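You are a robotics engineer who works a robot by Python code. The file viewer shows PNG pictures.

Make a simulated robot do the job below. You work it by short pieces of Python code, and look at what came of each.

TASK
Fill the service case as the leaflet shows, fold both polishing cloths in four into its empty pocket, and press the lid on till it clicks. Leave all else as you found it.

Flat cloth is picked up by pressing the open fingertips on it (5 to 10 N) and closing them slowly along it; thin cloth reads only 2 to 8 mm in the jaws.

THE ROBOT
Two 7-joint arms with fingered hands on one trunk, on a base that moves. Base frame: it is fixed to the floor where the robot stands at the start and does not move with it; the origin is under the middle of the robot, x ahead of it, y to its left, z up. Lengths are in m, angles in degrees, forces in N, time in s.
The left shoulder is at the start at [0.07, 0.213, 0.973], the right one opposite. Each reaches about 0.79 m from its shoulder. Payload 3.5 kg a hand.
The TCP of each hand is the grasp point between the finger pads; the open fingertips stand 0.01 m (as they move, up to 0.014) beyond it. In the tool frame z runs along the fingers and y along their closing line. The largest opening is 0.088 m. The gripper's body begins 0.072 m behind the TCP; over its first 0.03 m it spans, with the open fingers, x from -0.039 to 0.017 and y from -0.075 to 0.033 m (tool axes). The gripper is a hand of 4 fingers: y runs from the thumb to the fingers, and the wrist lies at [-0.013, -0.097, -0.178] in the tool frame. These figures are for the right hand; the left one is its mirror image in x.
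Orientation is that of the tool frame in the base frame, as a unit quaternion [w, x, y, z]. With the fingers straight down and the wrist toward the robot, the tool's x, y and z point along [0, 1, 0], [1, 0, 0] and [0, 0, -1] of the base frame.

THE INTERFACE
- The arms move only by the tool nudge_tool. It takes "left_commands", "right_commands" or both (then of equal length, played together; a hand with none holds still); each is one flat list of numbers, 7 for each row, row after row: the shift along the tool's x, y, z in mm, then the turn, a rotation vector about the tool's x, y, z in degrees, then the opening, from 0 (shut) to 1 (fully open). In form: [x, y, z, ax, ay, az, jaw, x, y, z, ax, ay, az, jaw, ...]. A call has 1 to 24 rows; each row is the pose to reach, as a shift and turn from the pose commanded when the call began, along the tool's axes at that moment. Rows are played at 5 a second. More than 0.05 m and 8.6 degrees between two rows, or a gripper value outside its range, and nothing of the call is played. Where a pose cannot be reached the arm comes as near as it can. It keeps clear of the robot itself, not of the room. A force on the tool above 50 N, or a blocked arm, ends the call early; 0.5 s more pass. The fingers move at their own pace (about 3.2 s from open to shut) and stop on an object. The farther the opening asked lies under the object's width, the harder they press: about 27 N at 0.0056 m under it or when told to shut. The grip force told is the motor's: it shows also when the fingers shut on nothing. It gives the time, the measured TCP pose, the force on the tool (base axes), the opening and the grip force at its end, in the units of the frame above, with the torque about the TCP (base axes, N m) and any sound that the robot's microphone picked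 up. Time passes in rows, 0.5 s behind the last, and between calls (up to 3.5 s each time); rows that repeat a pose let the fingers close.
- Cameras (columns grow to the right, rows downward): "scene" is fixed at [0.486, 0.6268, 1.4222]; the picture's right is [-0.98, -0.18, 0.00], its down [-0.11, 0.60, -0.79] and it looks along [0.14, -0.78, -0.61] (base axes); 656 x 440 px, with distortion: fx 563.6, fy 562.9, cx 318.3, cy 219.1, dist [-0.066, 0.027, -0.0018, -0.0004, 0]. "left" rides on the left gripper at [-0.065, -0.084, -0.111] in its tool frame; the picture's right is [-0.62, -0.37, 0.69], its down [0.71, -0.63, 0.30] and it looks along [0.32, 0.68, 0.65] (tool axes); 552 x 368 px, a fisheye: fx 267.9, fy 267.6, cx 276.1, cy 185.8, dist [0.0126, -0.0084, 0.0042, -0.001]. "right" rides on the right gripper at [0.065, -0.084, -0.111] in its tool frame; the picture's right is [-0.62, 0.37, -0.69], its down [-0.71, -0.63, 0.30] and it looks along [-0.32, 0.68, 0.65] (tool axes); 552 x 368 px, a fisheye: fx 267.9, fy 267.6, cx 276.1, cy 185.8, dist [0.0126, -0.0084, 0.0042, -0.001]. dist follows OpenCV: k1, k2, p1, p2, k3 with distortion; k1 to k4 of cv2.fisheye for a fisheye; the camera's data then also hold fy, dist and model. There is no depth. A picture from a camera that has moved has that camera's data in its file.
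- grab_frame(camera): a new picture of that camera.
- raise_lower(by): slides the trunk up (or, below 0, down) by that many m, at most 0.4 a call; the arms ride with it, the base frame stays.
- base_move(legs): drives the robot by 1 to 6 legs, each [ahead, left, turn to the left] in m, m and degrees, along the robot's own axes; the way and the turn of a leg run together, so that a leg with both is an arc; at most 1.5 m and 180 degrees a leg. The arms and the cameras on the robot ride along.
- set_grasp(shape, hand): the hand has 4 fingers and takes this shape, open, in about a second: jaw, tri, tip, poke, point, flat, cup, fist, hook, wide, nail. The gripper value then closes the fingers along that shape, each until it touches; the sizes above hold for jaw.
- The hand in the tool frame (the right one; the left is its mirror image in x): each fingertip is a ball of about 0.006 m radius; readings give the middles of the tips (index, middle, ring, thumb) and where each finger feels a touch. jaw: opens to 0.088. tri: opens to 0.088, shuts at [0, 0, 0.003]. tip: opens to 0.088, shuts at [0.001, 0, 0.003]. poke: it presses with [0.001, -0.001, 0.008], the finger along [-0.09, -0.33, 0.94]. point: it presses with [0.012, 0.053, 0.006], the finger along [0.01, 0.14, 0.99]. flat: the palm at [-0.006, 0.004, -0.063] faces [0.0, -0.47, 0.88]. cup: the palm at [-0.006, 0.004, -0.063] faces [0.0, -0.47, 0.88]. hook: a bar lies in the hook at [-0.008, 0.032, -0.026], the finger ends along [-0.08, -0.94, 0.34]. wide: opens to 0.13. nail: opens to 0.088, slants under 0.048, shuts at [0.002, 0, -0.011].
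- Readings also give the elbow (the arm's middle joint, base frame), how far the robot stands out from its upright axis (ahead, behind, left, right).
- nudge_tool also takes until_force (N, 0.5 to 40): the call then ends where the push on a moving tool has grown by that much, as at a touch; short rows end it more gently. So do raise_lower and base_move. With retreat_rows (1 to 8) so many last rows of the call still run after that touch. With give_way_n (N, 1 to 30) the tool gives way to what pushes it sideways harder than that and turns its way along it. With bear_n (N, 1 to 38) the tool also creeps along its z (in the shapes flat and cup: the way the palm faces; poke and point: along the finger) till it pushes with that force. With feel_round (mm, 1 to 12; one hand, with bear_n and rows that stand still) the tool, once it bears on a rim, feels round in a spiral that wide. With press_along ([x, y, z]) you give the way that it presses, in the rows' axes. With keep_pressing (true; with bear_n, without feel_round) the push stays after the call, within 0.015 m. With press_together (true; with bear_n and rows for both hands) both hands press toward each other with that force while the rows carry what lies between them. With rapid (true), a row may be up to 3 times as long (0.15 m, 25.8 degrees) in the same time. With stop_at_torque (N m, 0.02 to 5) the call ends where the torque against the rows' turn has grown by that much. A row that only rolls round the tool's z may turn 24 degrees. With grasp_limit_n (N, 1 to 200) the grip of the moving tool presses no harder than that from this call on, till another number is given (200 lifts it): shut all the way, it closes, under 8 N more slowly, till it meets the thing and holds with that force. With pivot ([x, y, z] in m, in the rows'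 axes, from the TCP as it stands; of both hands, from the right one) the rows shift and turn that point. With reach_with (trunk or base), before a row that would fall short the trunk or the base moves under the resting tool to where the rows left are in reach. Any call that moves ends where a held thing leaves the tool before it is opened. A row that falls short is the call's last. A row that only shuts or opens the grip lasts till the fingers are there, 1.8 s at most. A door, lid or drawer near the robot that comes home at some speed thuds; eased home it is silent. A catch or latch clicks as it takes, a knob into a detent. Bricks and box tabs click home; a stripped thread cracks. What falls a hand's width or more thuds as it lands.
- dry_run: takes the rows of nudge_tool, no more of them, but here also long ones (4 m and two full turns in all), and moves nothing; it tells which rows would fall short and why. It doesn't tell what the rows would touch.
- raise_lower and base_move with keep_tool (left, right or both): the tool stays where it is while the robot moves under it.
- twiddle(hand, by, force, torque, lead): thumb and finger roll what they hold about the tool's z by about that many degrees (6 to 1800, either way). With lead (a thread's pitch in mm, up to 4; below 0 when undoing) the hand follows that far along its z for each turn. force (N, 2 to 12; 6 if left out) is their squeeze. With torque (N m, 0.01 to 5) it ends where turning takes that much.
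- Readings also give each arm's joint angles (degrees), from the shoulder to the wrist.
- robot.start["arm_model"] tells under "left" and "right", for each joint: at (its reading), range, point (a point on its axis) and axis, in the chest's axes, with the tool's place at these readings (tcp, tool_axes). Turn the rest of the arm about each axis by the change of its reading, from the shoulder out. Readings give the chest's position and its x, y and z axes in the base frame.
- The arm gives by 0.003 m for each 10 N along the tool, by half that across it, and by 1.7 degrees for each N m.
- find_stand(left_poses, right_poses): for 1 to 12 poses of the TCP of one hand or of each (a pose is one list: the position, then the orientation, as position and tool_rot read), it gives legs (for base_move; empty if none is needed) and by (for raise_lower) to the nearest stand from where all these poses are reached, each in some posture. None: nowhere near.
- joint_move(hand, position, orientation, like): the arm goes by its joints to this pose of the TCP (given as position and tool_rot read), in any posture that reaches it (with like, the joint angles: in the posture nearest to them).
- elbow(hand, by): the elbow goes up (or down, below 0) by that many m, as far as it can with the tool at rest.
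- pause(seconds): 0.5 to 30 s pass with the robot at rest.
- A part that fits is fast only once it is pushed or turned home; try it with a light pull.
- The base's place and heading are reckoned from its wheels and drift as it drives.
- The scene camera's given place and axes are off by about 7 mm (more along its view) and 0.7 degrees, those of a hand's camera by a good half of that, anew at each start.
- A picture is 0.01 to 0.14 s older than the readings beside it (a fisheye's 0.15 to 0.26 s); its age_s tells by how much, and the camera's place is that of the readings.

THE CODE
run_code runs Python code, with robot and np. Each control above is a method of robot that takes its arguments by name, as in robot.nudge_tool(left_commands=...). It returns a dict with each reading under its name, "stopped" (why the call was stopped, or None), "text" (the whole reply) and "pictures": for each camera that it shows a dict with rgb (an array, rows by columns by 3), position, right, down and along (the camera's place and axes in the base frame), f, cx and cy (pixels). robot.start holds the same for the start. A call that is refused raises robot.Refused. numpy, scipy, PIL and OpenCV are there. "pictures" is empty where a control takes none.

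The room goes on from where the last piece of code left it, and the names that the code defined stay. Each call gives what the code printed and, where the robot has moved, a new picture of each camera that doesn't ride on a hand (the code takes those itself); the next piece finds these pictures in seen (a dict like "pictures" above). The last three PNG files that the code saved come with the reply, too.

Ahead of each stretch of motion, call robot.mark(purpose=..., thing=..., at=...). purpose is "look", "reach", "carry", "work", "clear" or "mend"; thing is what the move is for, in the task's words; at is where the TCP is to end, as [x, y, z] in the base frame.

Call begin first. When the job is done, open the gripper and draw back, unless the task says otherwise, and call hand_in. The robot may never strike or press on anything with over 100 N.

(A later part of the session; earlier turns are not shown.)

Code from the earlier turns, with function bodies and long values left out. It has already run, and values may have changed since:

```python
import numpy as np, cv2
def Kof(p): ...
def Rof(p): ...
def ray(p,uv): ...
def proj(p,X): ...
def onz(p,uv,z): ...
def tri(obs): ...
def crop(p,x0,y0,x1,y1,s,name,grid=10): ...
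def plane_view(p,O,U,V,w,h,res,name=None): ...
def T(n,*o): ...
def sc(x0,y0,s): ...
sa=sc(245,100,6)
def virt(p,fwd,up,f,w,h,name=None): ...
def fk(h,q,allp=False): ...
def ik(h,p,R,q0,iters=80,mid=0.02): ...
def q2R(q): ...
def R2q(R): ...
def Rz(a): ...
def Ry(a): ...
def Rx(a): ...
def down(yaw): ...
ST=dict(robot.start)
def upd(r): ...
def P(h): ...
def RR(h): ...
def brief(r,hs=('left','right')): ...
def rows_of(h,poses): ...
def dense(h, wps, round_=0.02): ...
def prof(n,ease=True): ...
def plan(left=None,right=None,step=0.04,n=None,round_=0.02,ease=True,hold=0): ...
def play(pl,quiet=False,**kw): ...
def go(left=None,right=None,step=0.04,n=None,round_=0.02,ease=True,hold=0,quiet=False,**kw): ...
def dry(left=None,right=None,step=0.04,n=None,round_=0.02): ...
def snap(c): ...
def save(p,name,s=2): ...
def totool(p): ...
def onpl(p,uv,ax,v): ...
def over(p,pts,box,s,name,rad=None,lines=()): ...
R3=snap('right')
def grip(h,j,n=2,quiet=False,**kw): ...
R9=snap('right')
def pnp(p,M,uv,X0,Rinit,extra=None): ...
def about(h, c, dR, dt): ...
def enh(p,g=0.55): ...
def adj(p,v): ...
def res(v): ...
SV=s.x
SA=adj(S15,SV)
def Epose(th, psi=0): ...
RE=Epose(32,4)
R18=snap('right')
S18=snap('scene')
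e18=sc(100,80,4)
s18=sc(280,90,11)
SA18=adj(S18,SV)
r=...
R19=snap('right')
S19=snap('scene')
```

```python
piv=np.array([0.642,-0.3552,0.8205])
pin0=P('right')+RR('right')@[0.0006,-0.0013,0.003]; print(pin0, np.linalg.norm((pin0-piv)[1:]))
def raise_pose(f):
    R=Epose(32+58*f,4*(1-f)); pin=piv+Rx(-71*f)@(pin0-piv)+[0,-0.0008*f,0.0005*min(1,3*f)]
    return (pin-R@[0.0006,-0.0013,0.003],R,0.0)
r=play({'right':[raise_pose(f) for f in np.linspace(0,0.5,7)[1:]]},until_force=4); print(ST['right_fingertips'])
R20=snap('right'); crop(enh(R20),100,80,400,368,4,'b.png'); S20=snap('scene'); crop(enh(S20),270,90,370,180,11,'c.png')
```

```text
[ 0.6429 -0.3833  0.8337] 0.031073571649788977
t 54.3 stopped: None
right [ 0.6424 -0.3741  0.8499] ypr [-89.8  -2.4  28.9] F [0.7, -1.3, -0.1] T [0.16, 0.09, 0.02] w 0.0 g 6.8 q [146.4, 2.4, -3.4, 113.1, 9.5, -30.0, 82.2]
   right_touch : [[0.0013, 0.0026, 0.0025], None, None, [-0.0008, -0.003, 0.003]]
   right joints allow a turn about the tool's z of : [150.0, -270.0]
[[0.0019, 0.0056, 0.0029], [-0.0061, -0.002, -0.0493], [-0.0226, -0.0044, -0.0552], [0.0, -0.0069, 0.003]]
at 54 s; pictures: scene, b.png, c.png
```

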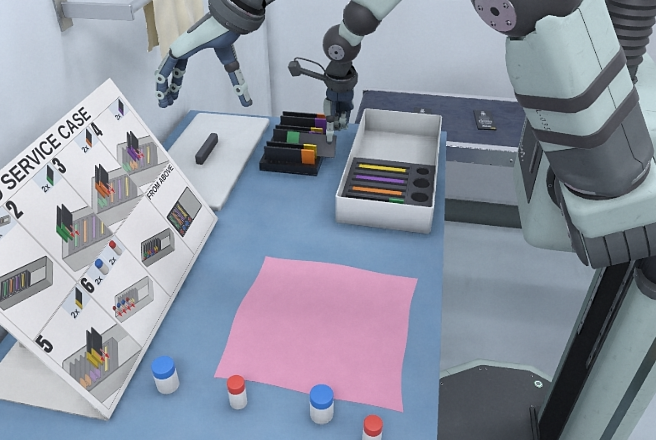

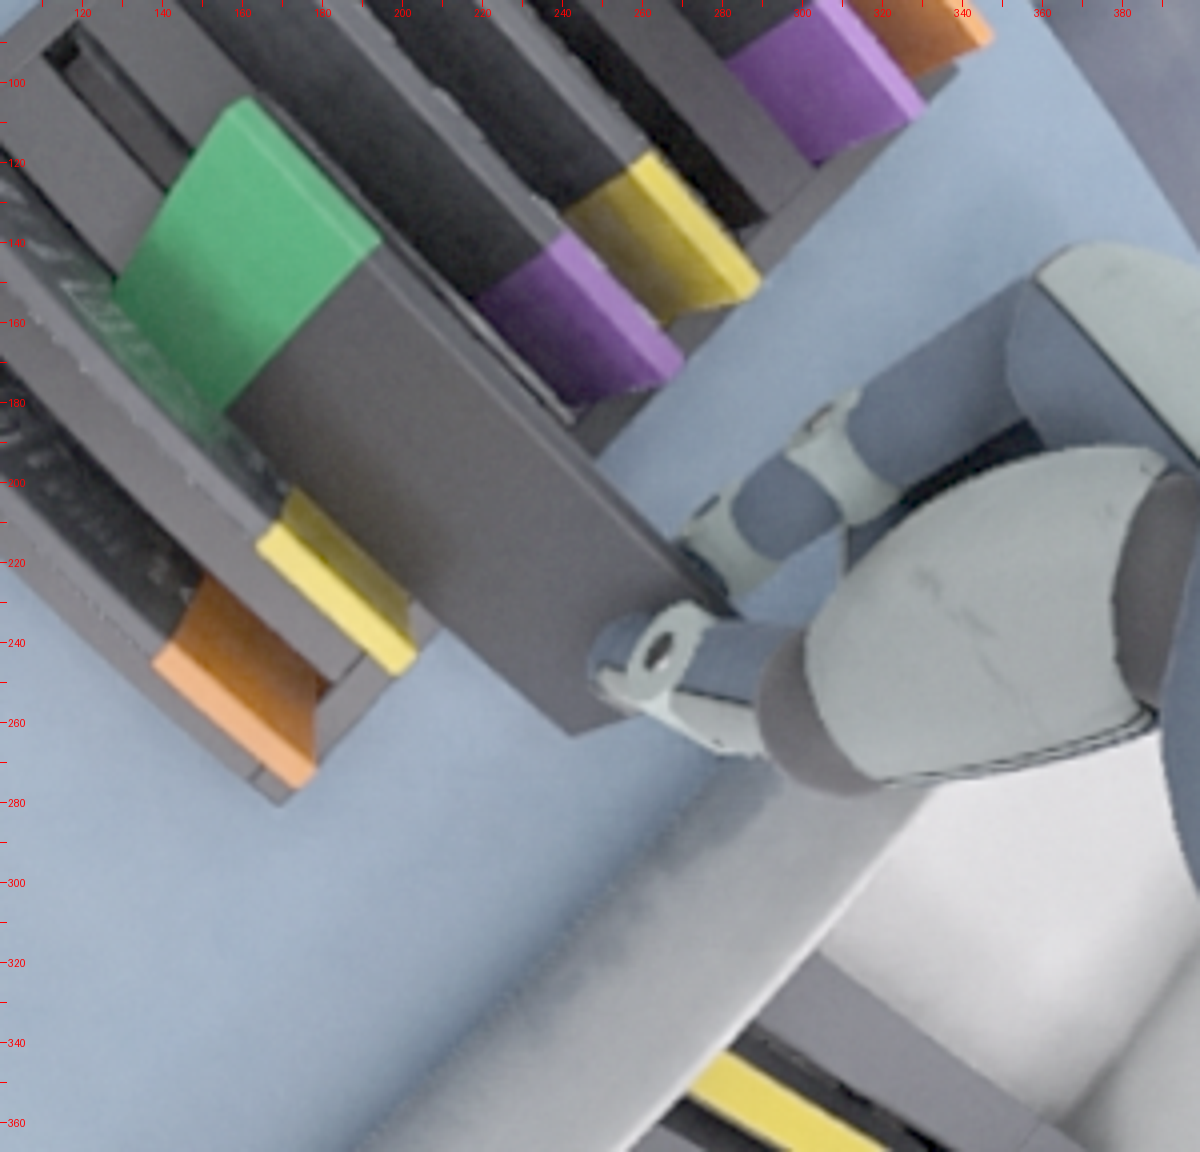

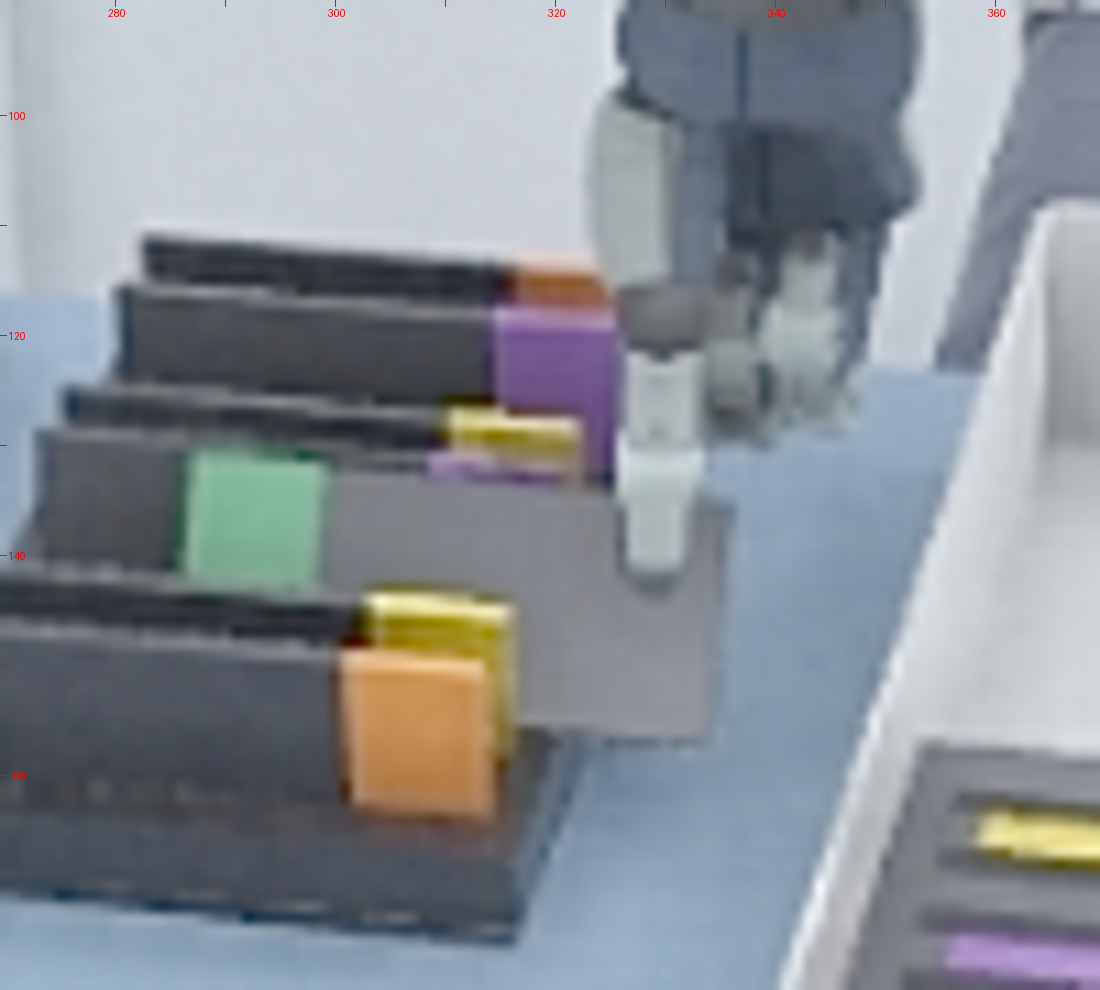

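```python
r=play({'right':[raise_pose(f) for f in np.linspace(0.5,1,7)[1:]]},until_force=4); print(ST['right_fingertips'])
R21=snap('right'); crop(enh(R21),100,80,400,368,4,'b.png'); S21=snap('scene'); crop(enh(S21),270,90,370,180,11,'c.png')
```

```text
t 56.6 stopped: None
right [ 0.6426 -0.3531  0.8554] ypr [-89.8   0.3  -0.1] F [-0.1, -0.7, 0.3] T [0.06, -0.01, 0.0] w 0.0 g 7.0 q [137.7, -7.6, 20.4, 106.1, 53.8, -33.4, 80.5]
   right_touch : [[0.0011, 0.002, 0.0032], None, None, [-0.0001, -0.0032, 0.0029]]
   right joints allow a turn about the tool's z of : [140.0, -300.0]
[[0.0019, 0.0056, 0.0029], [-0.0061, -0.002, -0.0493], [-0.0226, -0.0044, -0.0552], [0.0, -0.0069, 0.003]]
at 57 s; pictures: scene, b.png, c.png
```

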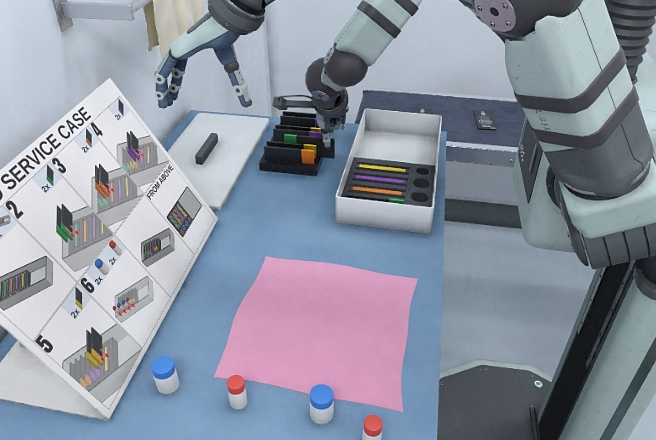

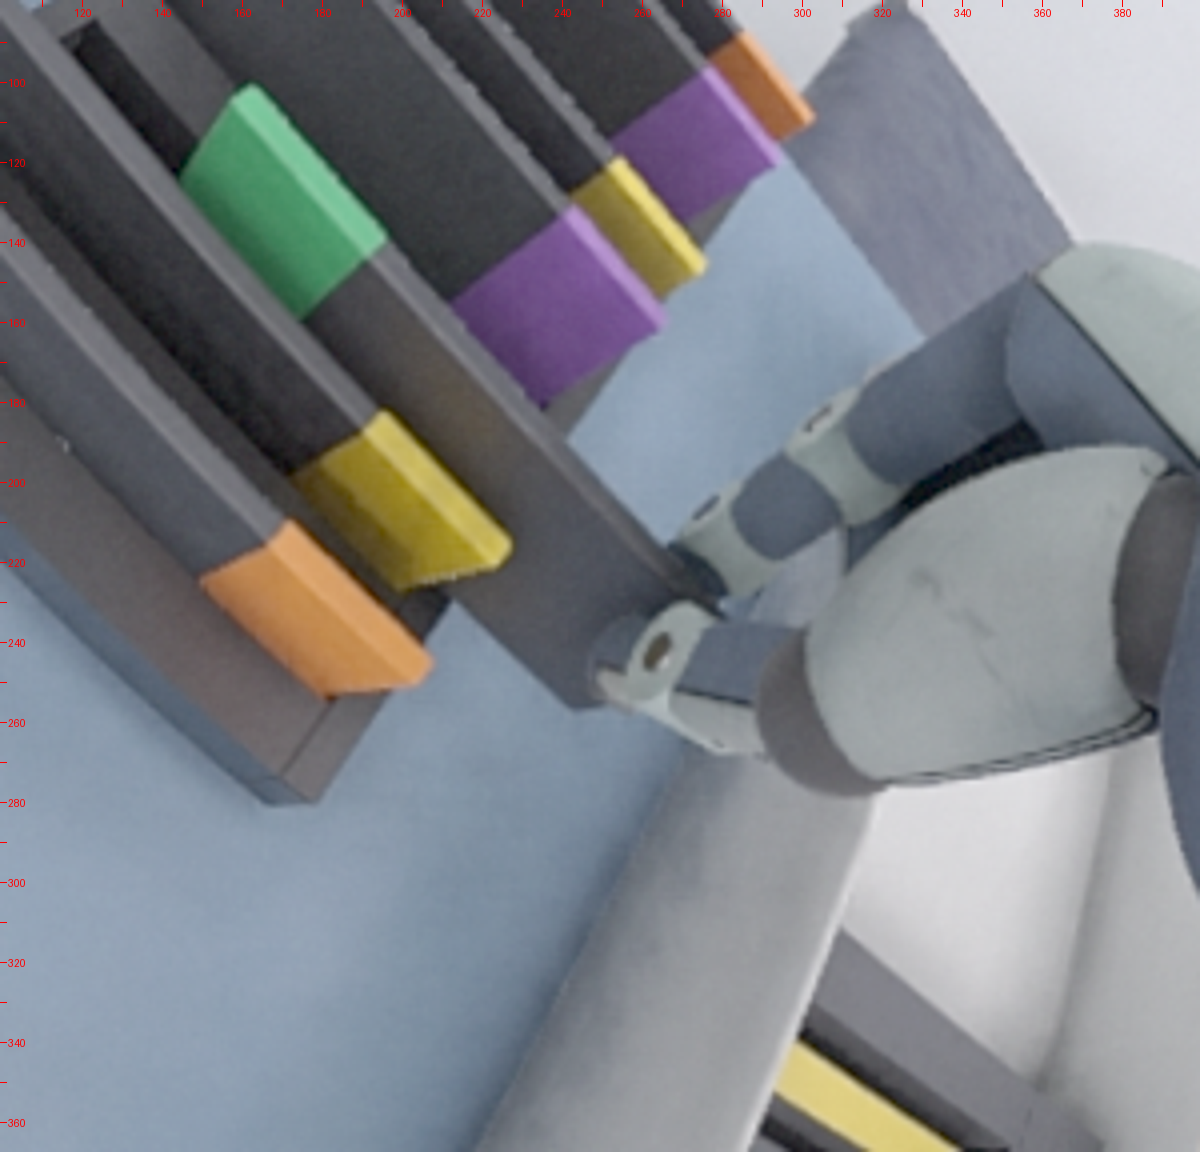

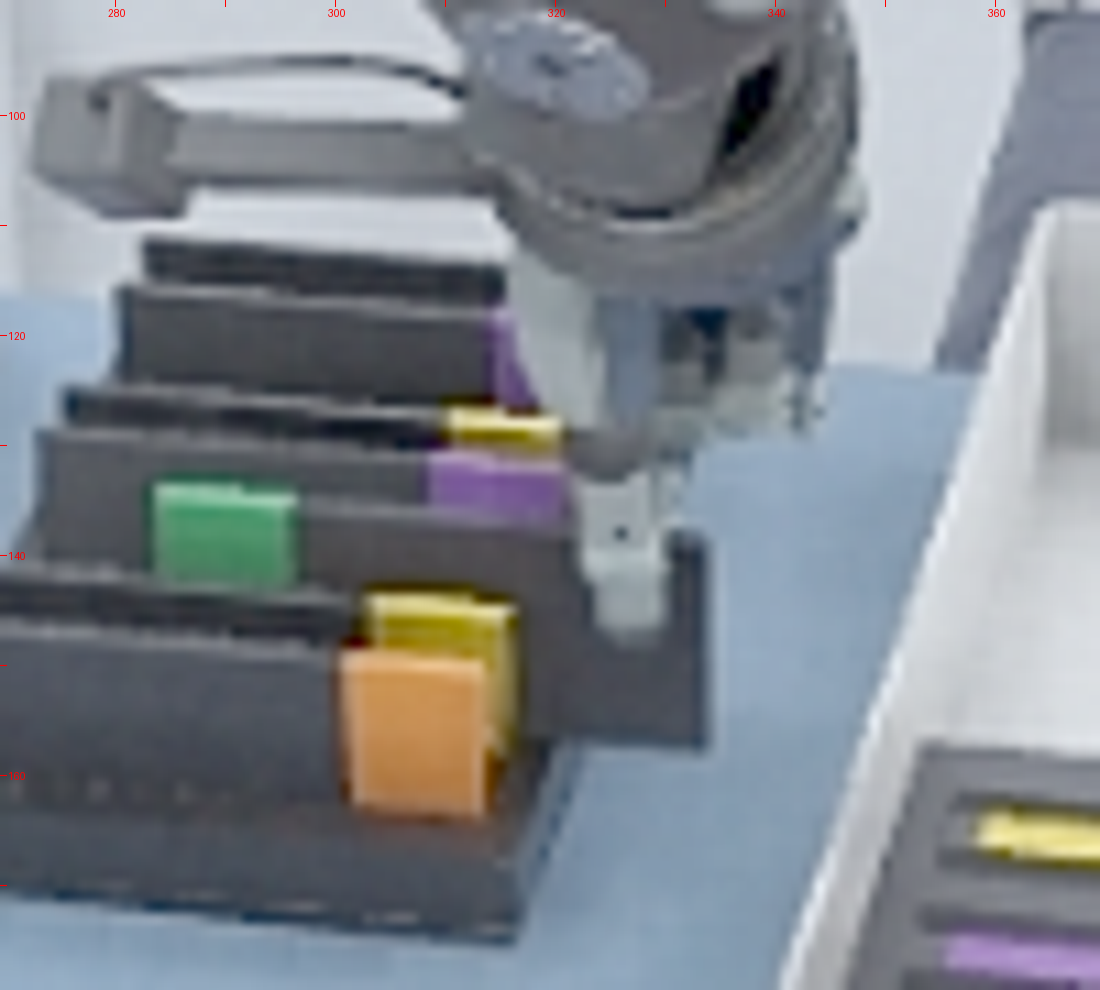

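```python
e=sc(100,80,4); s21=sc(270,90,11); SA21=adj(S21,SV)
print('yellow/orange/purple',onz(R21,[e(378,418),e(281,527),e(567,209)],0.851))
T('far top',(R21,e(243,89)),(SA21,s21(153,485)))
T('band top',(R21,e(378,248)),(SA21,s21(296,494)))
for z in (0.863,0.865): print(onz(R21,[e(243,89),e(378,248),e(640,531)],z))
print(onpl(SA21,[s21(708,541),s21(708,750),s21(153,485)],1,-0.3525))
```

```text
yellow/orange/purple [[ 0.6911 -0.3456  0.851 ]
 [ 0.6913 -0.3249  0.851 ]
 [ 0.6916 -0.3989  0.851 ]]
far top [ 0.7325 -0.3515  0.867 ] [array([-0.5, -0.4]), array([0.1, 0. ])]
band top [ 0.7065 -0.3506  0.8682] [array([1.4, 0.5]), array([-0.3,  0.1])]
[[ 0.7332 -0.3548  0.863 ]
 [ 0.7071 -0.3544  0.863 ]
 [ 0.6569 -0.3551  0.863 ]]
[[ 0.7327 -0.3532  0.865 ]
 [ 0.7071 -0.3528  0.865 ]
 [ 0.6579 -0.3534  0.865 ]]
[[ 0.6301 -0.3525  0.8664]
 [ 0.6289 -0.3525  0.8227]
 [ 0.7331 -0.3525  0.8664]]
at 57 s; pictures: none, as the robot has not moved
```

```python
r=grip('right',0.008/0.088,n=1)
r=go(right=[((0.650,-0.353,0.8615),down(-90)),((0.681,-0.353,0.8615),)],n=7,round_=0.003,until_force=3)
if not r['stopped']: r=grip('right',0,n=3,grasp_limit_n=7)
R22=snap('right'); crop(enh(R22),100,80,400,368,4,'b.png'); S22=snap('scene'); crop(enh(S22),260,90,360,180,11,'c.png')
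```

```text
t 58.7 stopped: None
right [ 0.6428 -0.3539  0.8552] ypr [-89.8   0.3  -0.1] F [0.0, -0.2, 0.3] T [0.05, 0.0, 0.0] w 0.0096 g 0.0 q [137.6, -7.5, 20.3, 106.0, 53.8, -33.3, 80.4]
   left_mean force : [0.08, 0.03, 0.05]
   right_mean force : [0.01, -0.3, 0.29]
   right joints allow a turn about the tool's z of : [140.0, -300.0]
[[[0.0003, 0.0102, 0.0029], [-0.0064, -0.0038, -0.0407], [-0.0218, -0.0066, -0.0462], [0.0009, -0.0114, 0.0022]]]
t 60.8 stopped: None
right [ 0.6806 -0.3526  0.8617] ypr [-89.8   0.   -0. ] F [-0.2, 0.0, 0.4] T [0.03, -0.02, 0.01] w 0.0096 g 0.1 q [134.2, -9.8, 16.7, 95.5, 53.9, -37.4, 74.6]
   right joints allow a turn about the tool's z of : [130.0, -300.0]
t 62.5 stopped: None
right [ 0.6806 -0.3528  0.8619] ypr [-89.8  -0.1   0. ] F [0.0, -0.5, 0.8] T [0.03, -0.02, 0.0] w 0.0 g 6.7 q [134.2, -9.8, 16.7, 95.5, 53.9, -37.3, 74.6]
   left_mean force : [0.1, 0.03, 0.03]
   right_mean force : [-0.22, -0.26, 0.62]
   right_touch : [[0.0006, 0.0013, 0.0038], None, None, [-0.0003, -0.0026, 0.002]]
   right joints allow a turn about the tool's z of : [130.0, -300.0]
[[[0.0011, 0.0041, 0.0046], [-0.0068, -0.0025, -0.0479], [-0.0206, -0.0057, -0.0527], [-0.0006, -0.008, 0.0033]]]
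at 63 s; pictures: scene, b.png, c.png
```

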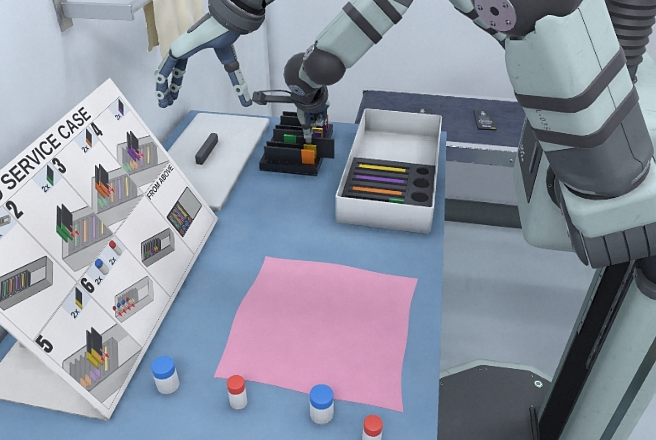

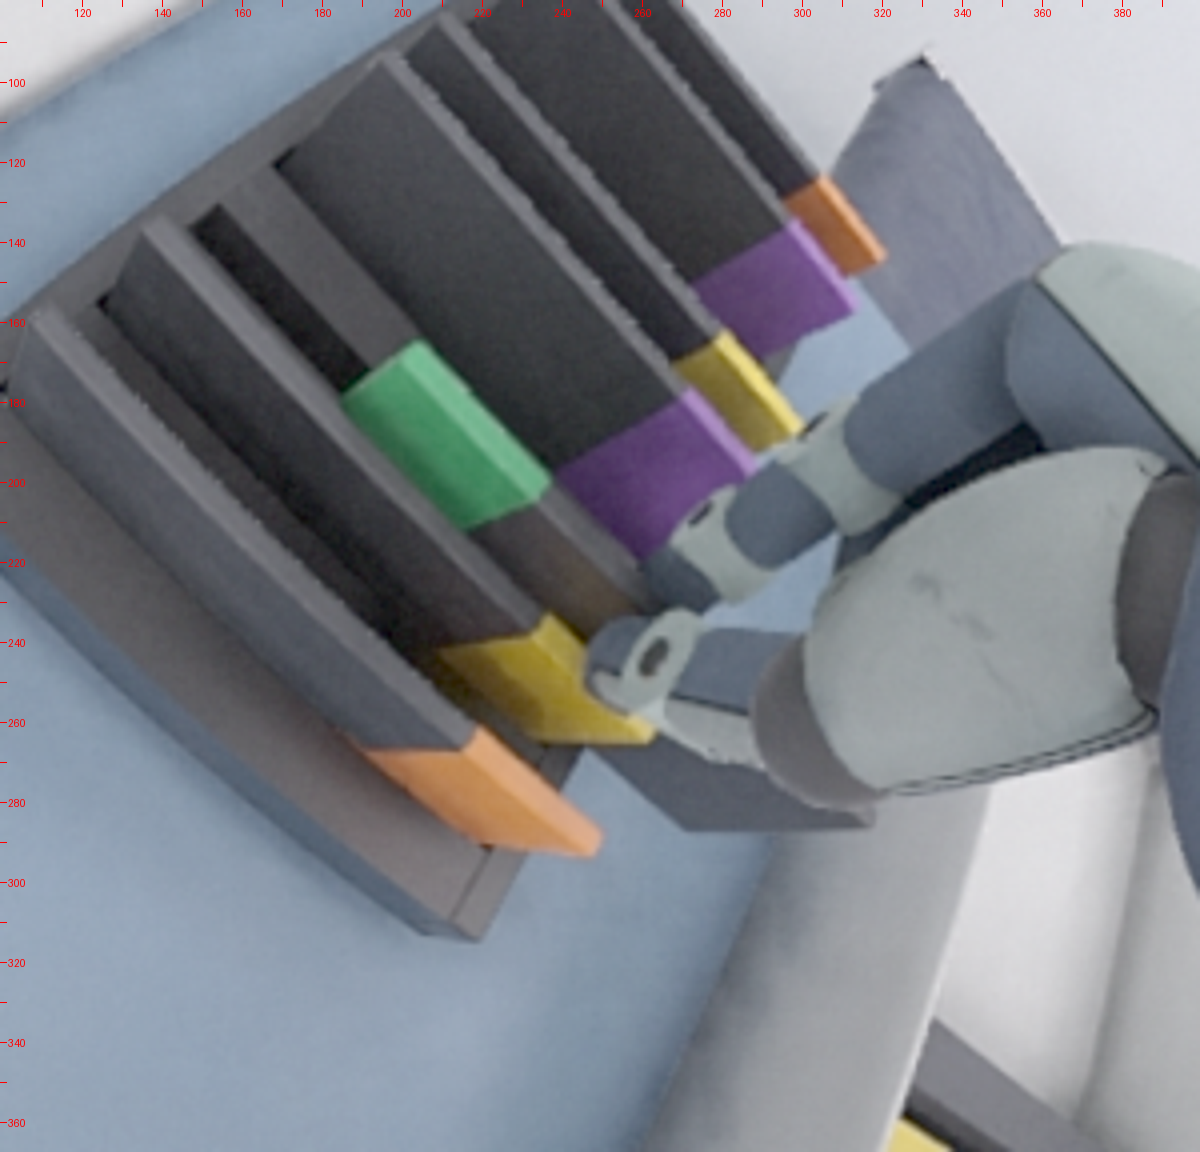

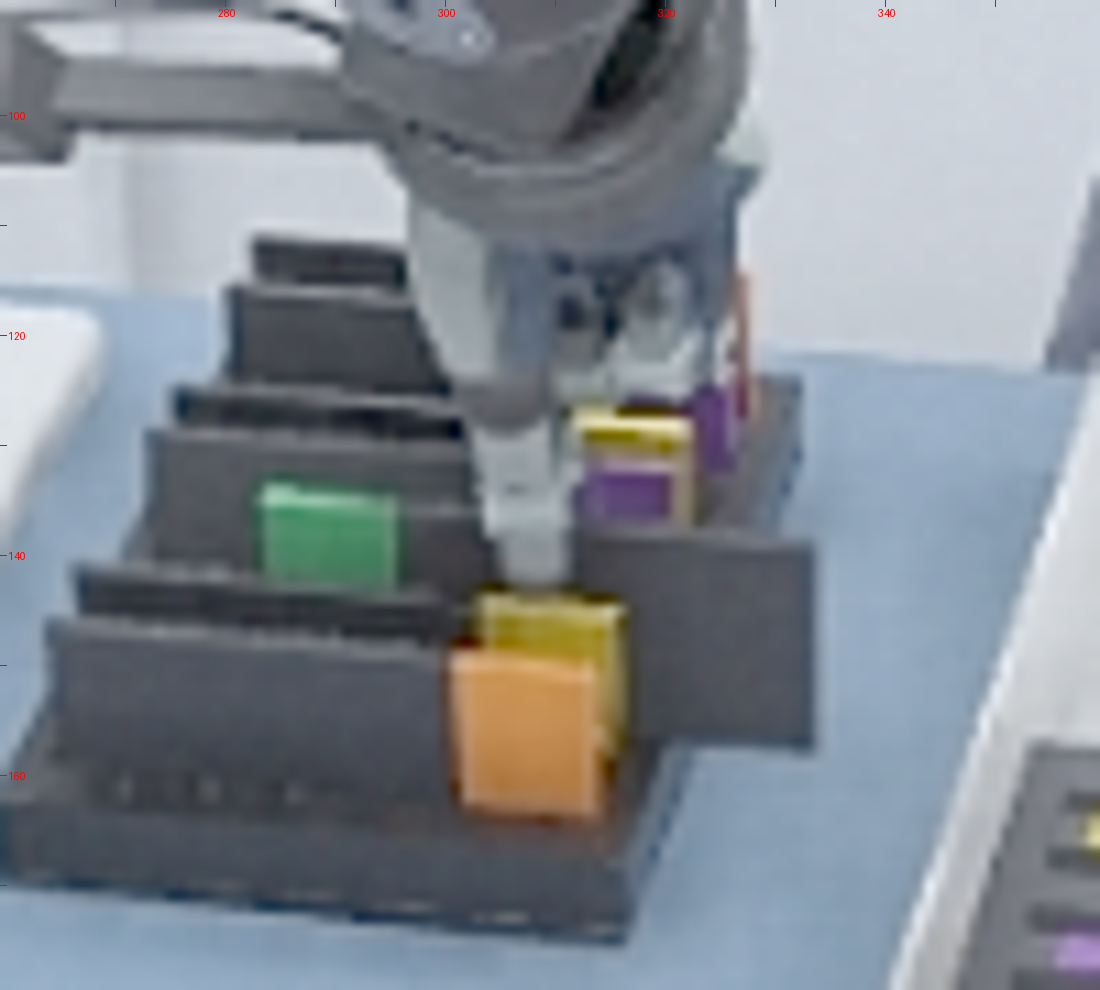

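```python
robot.mark(purpose='carry',thing='fallen green card',at=[0.531,-0.208,0.853])
w=[((0.681,-0.355,0.875),),((0.681,-0.355,0.922),),((0.66,-0.32,0.925),down(-30)),((0.61,-0.26,0.925),down(30)),((0.531,-0.208,0.922),down(88)),((0.531,-0.208,0.881),)]
dry(right=w,n=24)
```

```text
every row is in reach
right fingertips at the last pose, as now bent (base frame): [[0.531, -0.203, 0.877], [0.539, -0.211, 0.929], [0.553, -0.214, 0.934], [0.532, -0.215, 0.878]]
at 63 s; pictures: scene
```

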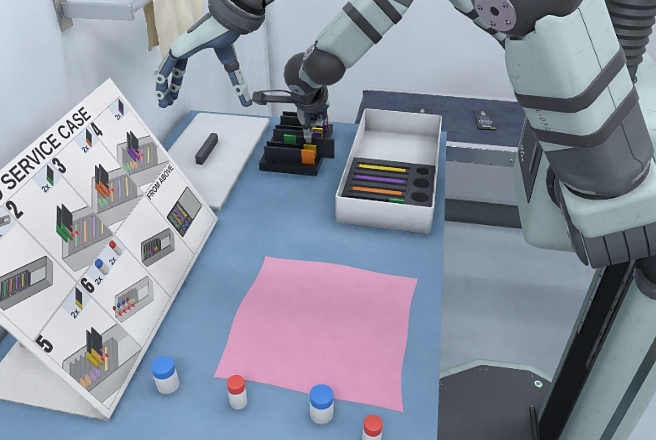

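```python
def held(r,h): 
    t=r.get(h+'_touch'); return t is not None and t[0] is not None and t[3] is not None
r=go(right=[((0.681,-0.3545,0.875),),((0.681,-0.355,0.918),)],n=5)
if held(r,'right'):
    r=go(right=[((0.66,-0.32,0.925),down(-30)),((0.61,-0.26,0.925),down(30)),((0.531,-0.208,0.915),down(88))],n=24,ease=False)
    if held(r,'right') and not r['stopped']:
        r=go(right=[((0.531,-0.208,0.881),)],n=5,until_force=2.5)
print(ST['right_fingertips'])
R23=snap('right'); crop(enh(R23),140,150,335,315,7,'b.png')
```

```text
t 63.9 stopped: None
right [ 0.6816 -0.3554  0.918 ] ypr [-89.8  -0.1   0. ] F [-0.1, 0.0, 0.0] T [0.03, 0.0, 0.01] w 0.0004 g 6.7 q [141.4, -10.5, 15.6, 94.5, 55.4, -43.7, 68.3]
   right_touch : [[0.0013, 0.0004, 0.003], None, None, [-0.0008, -0.0029, 0.0016]]
   right joints allow a turn about the tool's z of : [40.0, -310.0]
t 69.0 stopped: None
right [ 0.5318 -0.2072  0.9146] ypr [87.8  0.1  0. ] F [0.0, -0.4, -0.3] T [0.04, -0.01, -0.01] w 0.0004 g 7.4 q [157.0, 25.6, 18.5, 131.6, -7.0, -25.0, -77.5]
   right_touch : [[0.001, 0.0012, 0.0034], None, None, [0.0004, -0.0023, 0.0019]]
   right joints allow a turn about the tool's z of : [30.0, -110.0]
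t 71.0 stopped: None
right [ 0.5305 -0.2083  0.8811] ypr [87.6  0.1  0. ] F [-0.2, -0.4, 0.0] T [0.01, -0.02, -0.02] w 0.0 g 6.9 q [151.3, 24.7, 17.3, 132.6, -7.6, -19.3, -81.3]
   right_touch : [[0.0012, 0.0008, 0.003], None, None, [0.0016, -0.0027, 0.0032]]
   right joints allow a turn about the tool's z of : [30.0, -110.0]
[[0.0011, 0.0041, 0.0046], [-0.0066, -0.0017, -0.0485], [-0.021, -0.0038, -0.0551], [0.0014, -0.0074, 0.002]]
at 71 s; pictures: scene, b.png
```

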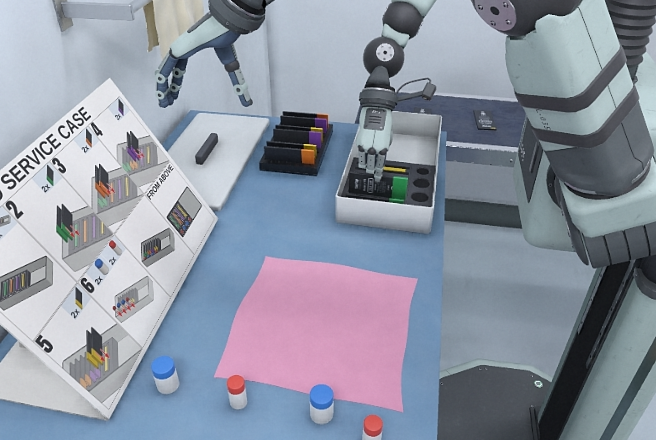

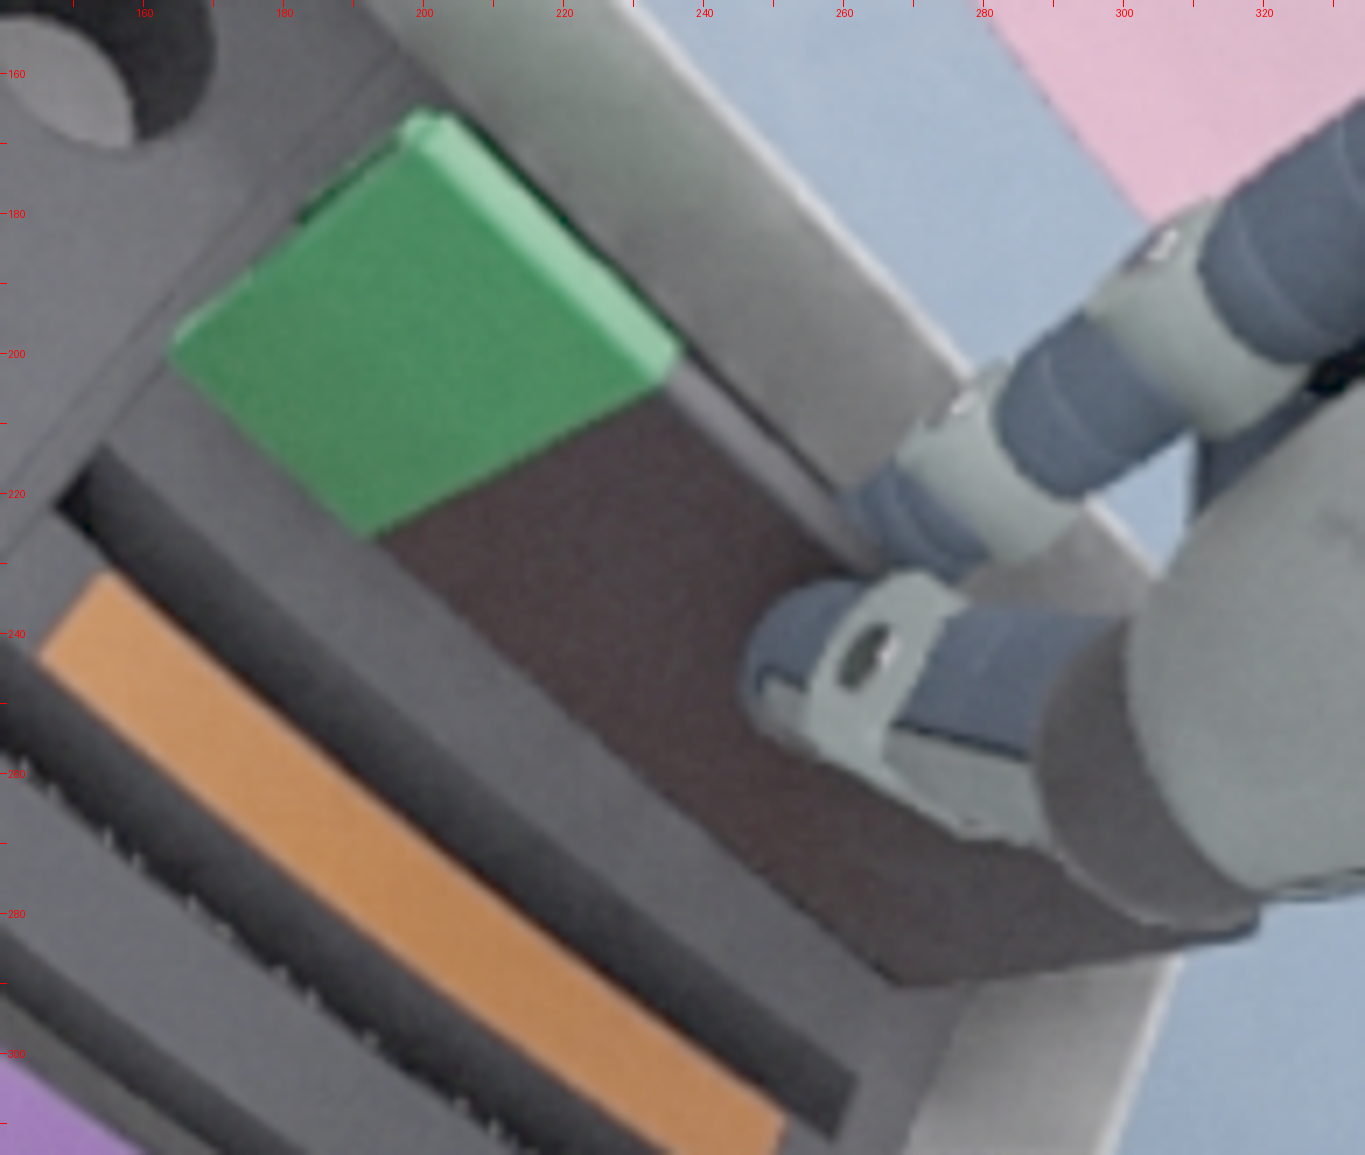

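```python
c=sc(140,150,7); ZF=0.8325
def align(p,near,far,slot,k,zb=None,tops=None):
    # near/far: lower corners of the card's right face; slot: corners (near right, near left, far right, far left) of a slot k places to the right
    S=onz(p,slot,ZF); sn=(S[0]+S[1])/2; sf=(S[2]+S[3])/2
    d=(sf-sn)/np.linalg.norm(sf-sn); nrm=np.array([-d[1],d[0],0]); ctr=(sn+sf)/2+nrm*0.020*k
    if zb is None: zb=p['tcp'][2]-0.0405
    B=onz(p,[near,far],zb); dc=(B[1]-B[0])/np.linalg.norm(B[1]-B[0]); cc=B.mean(0)+np.array([-dc[1],dc[0],0])*0.002
    ys,yc=np.degrees(np.arctan2(d[1],d[0])),np.degrees(np.arctan2(dc[1],dc[0]))
    print('slot',ctr,round(ys,2),'len',np.linalg.norm(sf-sn).round(4),'card',cc,round(yc,2),'len',np.linalg.norm(B[1]-B[0]).round(4))
    if tops: print('tops',onz(p,tops,zb+0.045).ravel())
    dt=ctr-cc; dt[2]=0; print('shift',dt,'yaw',ys-yc)
    return cc,dt,ys-yc
A=align(R23,c(168,357),c(900,987),[c(53,505),c(104,443),c(838,1140),c(859,1078)],1,tops=[c(412,148),c(660,387),c(1245,938)])
```

```text
slot [ 0.5317 -0.2072  0.8325] -0.99 len 0.1043 card [ 0.5276 -0.2139  0.8406] -0.43 len 0.0993
tops [ 0.4767 -0.2129  0.8856  0.5018 -0.2126  0.8856  0.5772 -0.2134  0.8856]
shift [0.0041 0.0067 0.    ] yaw -0.5637827724424518
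at 71 s; pictures: none, as the robot has not moved
```

```python
A=align(R23,c(168,357),c(900,987),[c(53,505),c(104,443),c(838,1140),c(859,1078)],1,zb=0.839)
p,R=about('right',A[0],Rz(A[2])@Rx(3.0),A[1]+[0,0,-0.003])
r=go(right=[(p,R)],n=3,until_force=2.5)
R24=snap('right'); crop(enh(R24),140,150,335,315,7,'b.png')
```

```text
slot [ 0.5317 -0.2072  0.8325] -0.99 len 0.1043 card [ 0.5283 -0.2132  0.839 ] -0.43 len 0.1003
shift [0.0034 0.0059 0.    ] yaw -0.5637827724424486
t 71.9 stopped: None
right [ 0.5343 -0.2052  0.8783] ypr [87.2  0.   3.1] F [-0.1, -0.3, 0.0] T [0.01, -0.02, -0.02] w 0.0 g 7.1 q [149.3, 26.7, 16.7, 132.0, -9.4, -18.5, -82.9]
   right_touch : [[0.0014, 0.0016, 0.0027], None, None, [0.0014, -0.0026, 0.0033]]
   right joints allow a turn about the tool's z of : [30.0, -110.0]
at 72 s; pictures: scene, b.png
```

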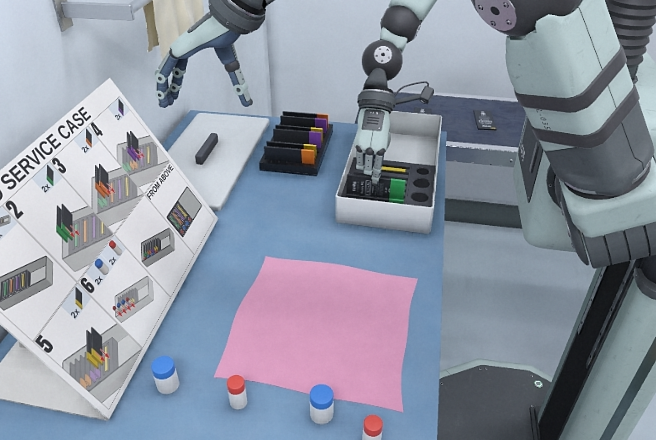

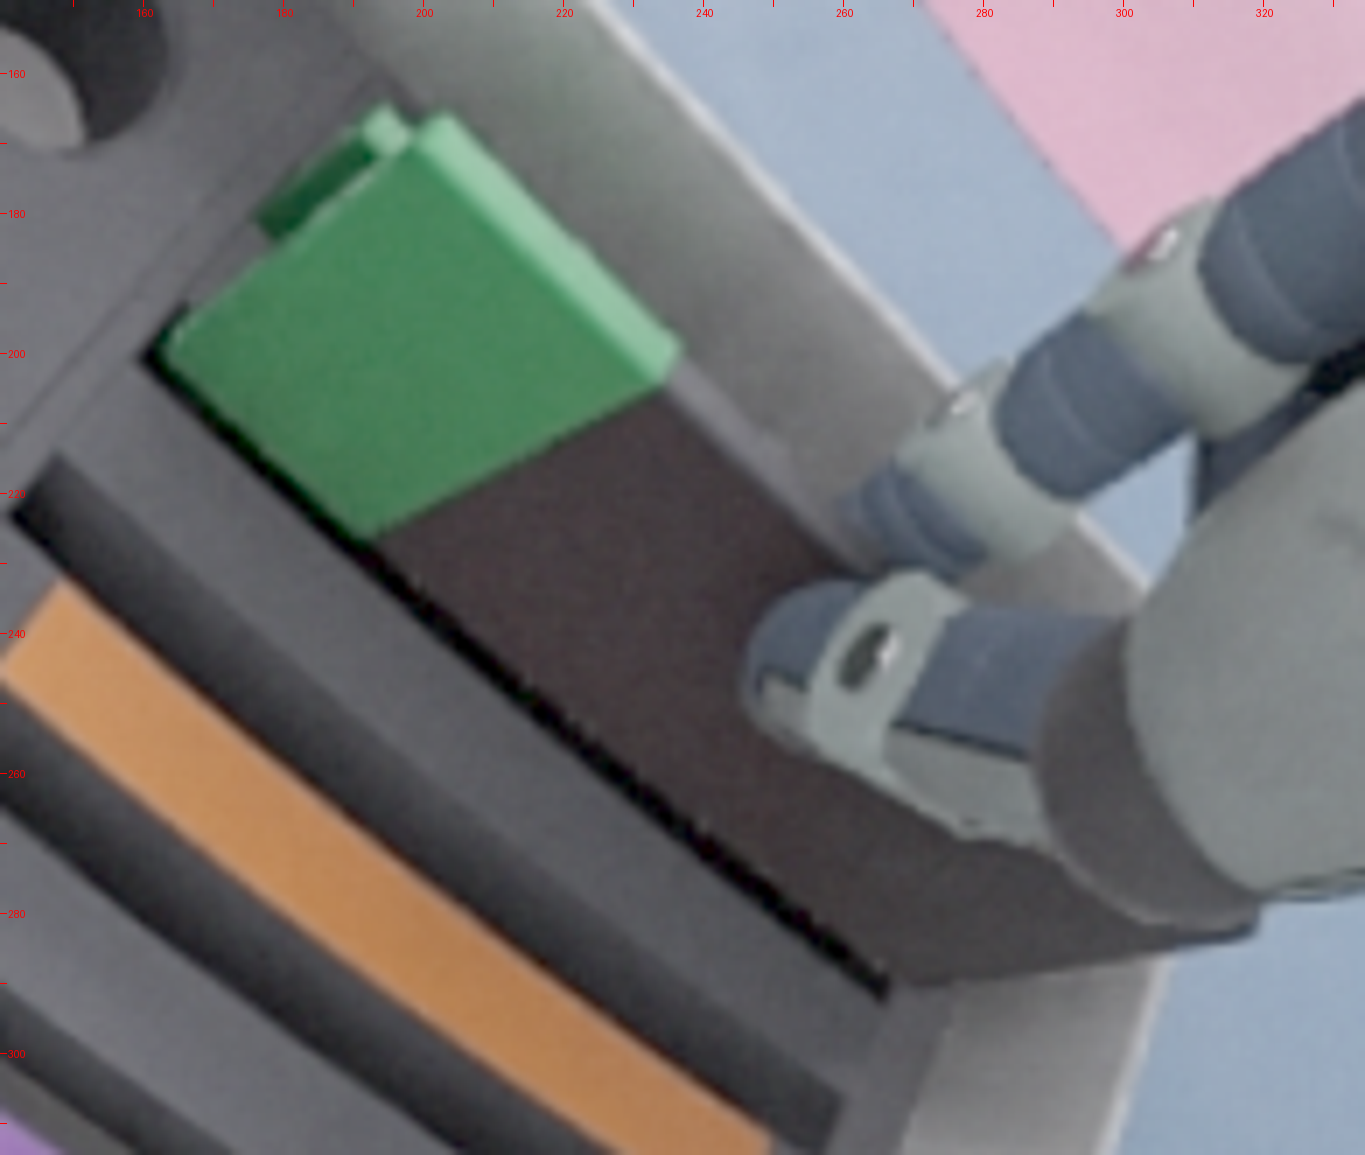

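```python
A=align(R24,c(163,355),c(900,987),[c(136,358),c(182,300),c(885,1004),c(910,940)],0,zb=0.8362)
def insert(A,zend=0.8535,roll=0):
    p,R=about('right',A[0],Rz(A[2])@Rx(roll),A[1]); p0=P('right')
    r=go(right=[((p[0],p[1],p0[2]-0.001),R),((p[0],p[1],zend),)],n=7,round_=0.001,until_force=2.5)
    return r
r=insert(A)
R25=snap('right'); crop(enh(R25),140,130,335,295,7,'b.png')
```

```text
slot [ 0.5322 -0.2065  0.8325] -0.88 len 0.1039 card [ 0.532  -0.2081  0.8362] -0.67 len 0.1007
shift [0.0002 0.0016 0.    ] yaw -0.20543534956121823
t 73.9 stopped: None
right [ 0.5343 -0.2031  0.8535] ypr [87.2  0.   3.1] F [0.0, -1.6, 0.8] T [0.0, -0.01, 0.01] w 0.0 g 7.2 q [144.3, 25.7, 16.5, 131.7, -10.2, -14.7, -85.5]
   right_touch : [[0.0006, 0.001, 0.0025], None, None, [0.0011, -0.0034, 0.0028]]
   right joints allow a turn about the tool's z of : [30.0, -110.0]
at 74 s; pictures: scene, b.png
```

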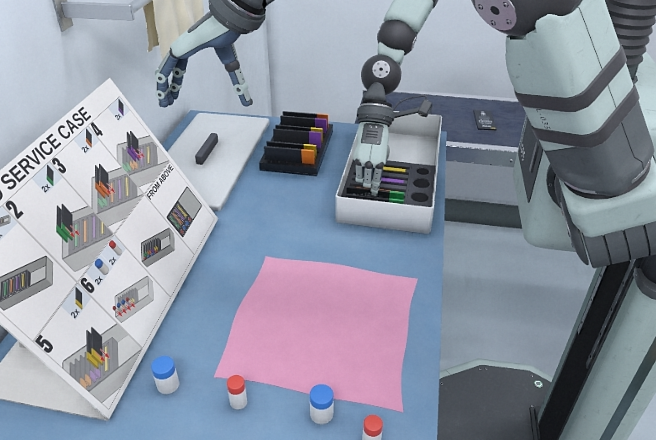

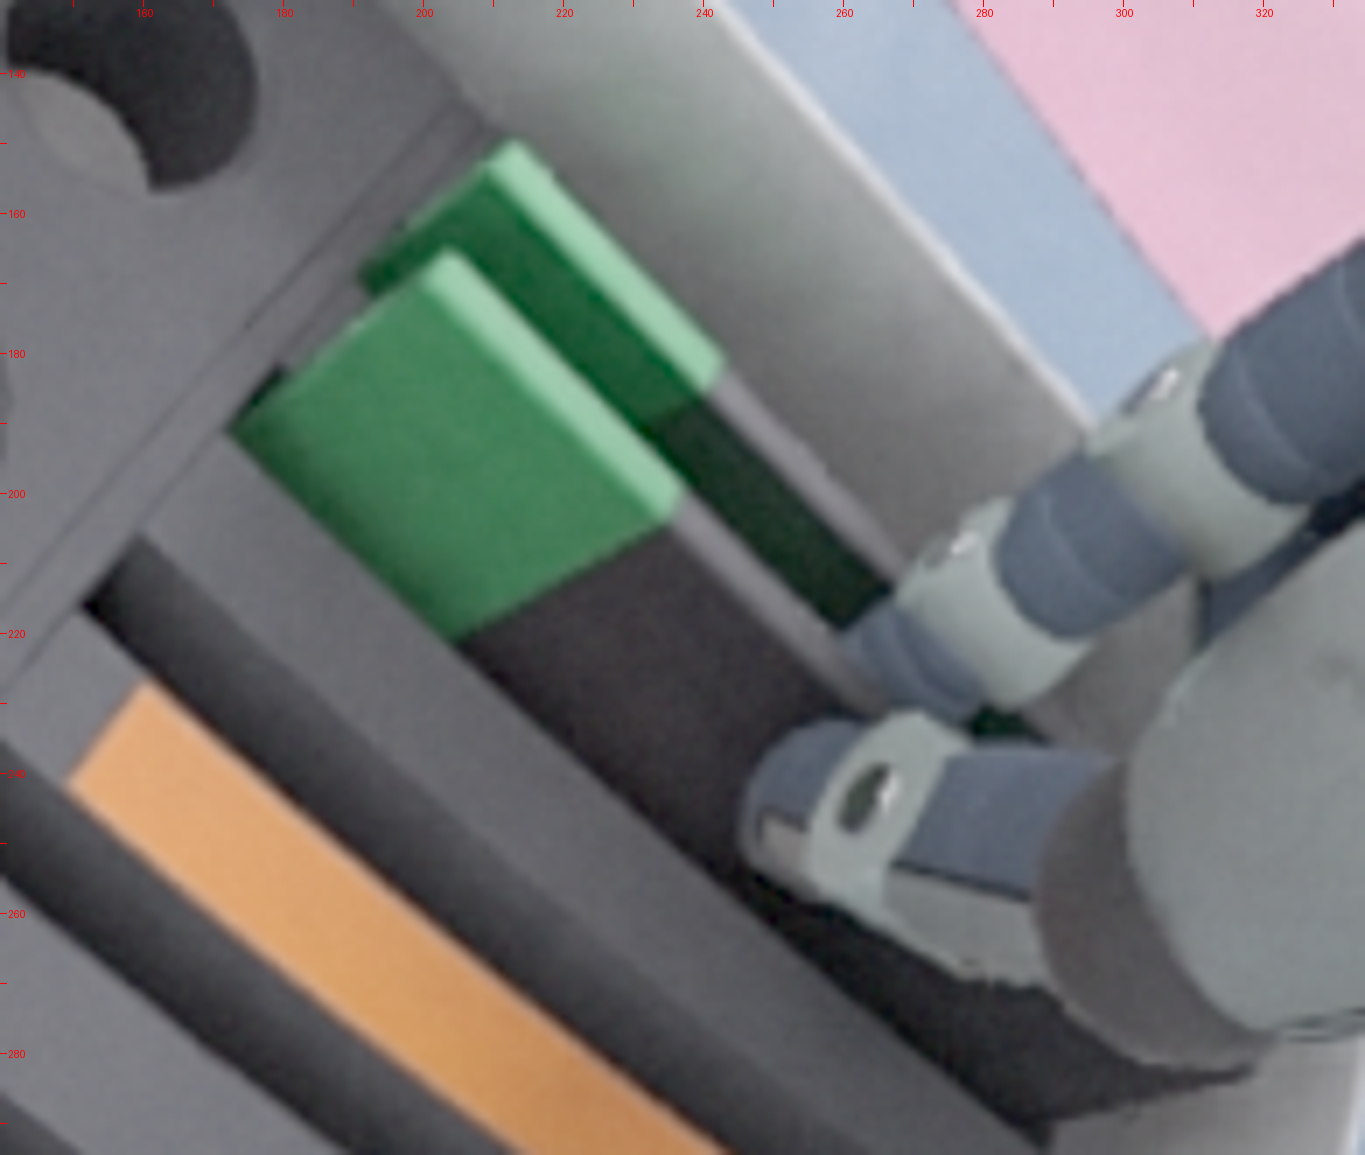

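```python
from scipy.ndimage import map_coordinates
def samp(p,X):
    uv=proj(p,X); return np.stack([map_coordinates(p['rgb'][...,k].astype(float),[uv[:,1],uv[:,0]],order=1,mode='nearest') for k in range(3)],1)
def chroma(c,col):
    r_,g_,b_=c[:,0],c[:,1],c[:,2]
    return {'green':g_-(r_+b_)/2,'orange':r_-b_,'yellow':(r_+g_)/2-b_,'purple':(r_+b_)/2-g_}[col]
def band_y(p,y0,col,z=0.851):
    ds=np.arange(-0.009,0.0091,0.0002); xs=np.linspace(0.670,0.686,12)
    pr=np.array([chroma(samp(p,np.c_[xs,np.full(12,y0+d),np.full(12,z)]),col).mean() for d in ds])
    g=np.gradient(pr); i=np.argmin(g); w=np.clip(-g[max(i-5,0):i+6],0,None)
    yl=y0+(ds[max(i-5,0):i+6]*w).sum()/w.sum(); y=yl-0.0022
    xs=np.arange(0.68,0.703,0.0002); pr=chroma(samp(p,np.c_[xs,np.full(len(xs),y),np.full(len(xs),z)]),col); xb=xs[np.argmin(np.gradient(pr))]
    return y,xb
print(band_y(R9,-0.44,'green'),band_y(R9,-0.462,'purple'),band_y(R3,-0.373,'green'),band_y(R3,-0.329,'orange'),band_y(R3,-0.351,'yellow'))
JA=0.009/0.088
def release(dy=-0.002):
    p=P('right'); return play({'right':[(p+[0,dy,0.0005],RR('right'),JA)]*2},quiet=True)
def to_rack(y,thing):
    robot.mark(purpose='reach',thing=thing,at=[0.7165,y,0.8455])
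    p=P('right')
    return go(right=[(p+[0,0,0.012],),(p+[0.01,-0.005,0.036],),((0.70,y,0.89),down(89.7)),((0.7165,y,0.866),)],step=0.045,round_=0.012)
robot.mark(purpose='clear',thing='fallen green card',at=[0.534,-0.206,0.88])
release(-0.003)
r=to_rack(-0.327,'first orange card'); print(ST['right_fingertips'])
R26=snap('right'); print(band_y(R26,-0.327,'orange')); save(R26,'b.png')
```

```text
(np.float64(-0.4407864604895459), np.float64(0.6913999999999988)) (np.float64(-0.46255786263157544), np.float64(0.6911999999999988)) (np.float64(-0.3733866169181015), np.float64(0.6905999999999989)) (np.float64(-0.32920028703096277), np.float64(0.6907999999999989)) (np.float64(-0.35081420072981984), np.float64(0.6907999999999989))
t 76.8 stopped: None
right [ 0.7153 -0.3284  0.8664] ypr [89.5 -0.1 -0.1] F [-0.3, -0.1, 0.4] T [-0.01, -0.06, -0.03] w 0.0089 g 0.1 q [128.3, 27.5, 13.6, 81.4, -14.5, -53.6, -89.9]
   right joints allow a turn about the tool's z of : [200.0, -140.0]
[[0.0013, 0.0106, 0.0029], [-0.0064, -0.0023, -0.0395], [-0.0207, -0.0056, -0.0469], [-0.0003, -0.0108, 0.0034]]
(np.float64(-0.3259803681504946), np.float64(0.6927999999999986))
at 77 s; pictures: scene, b.png
```

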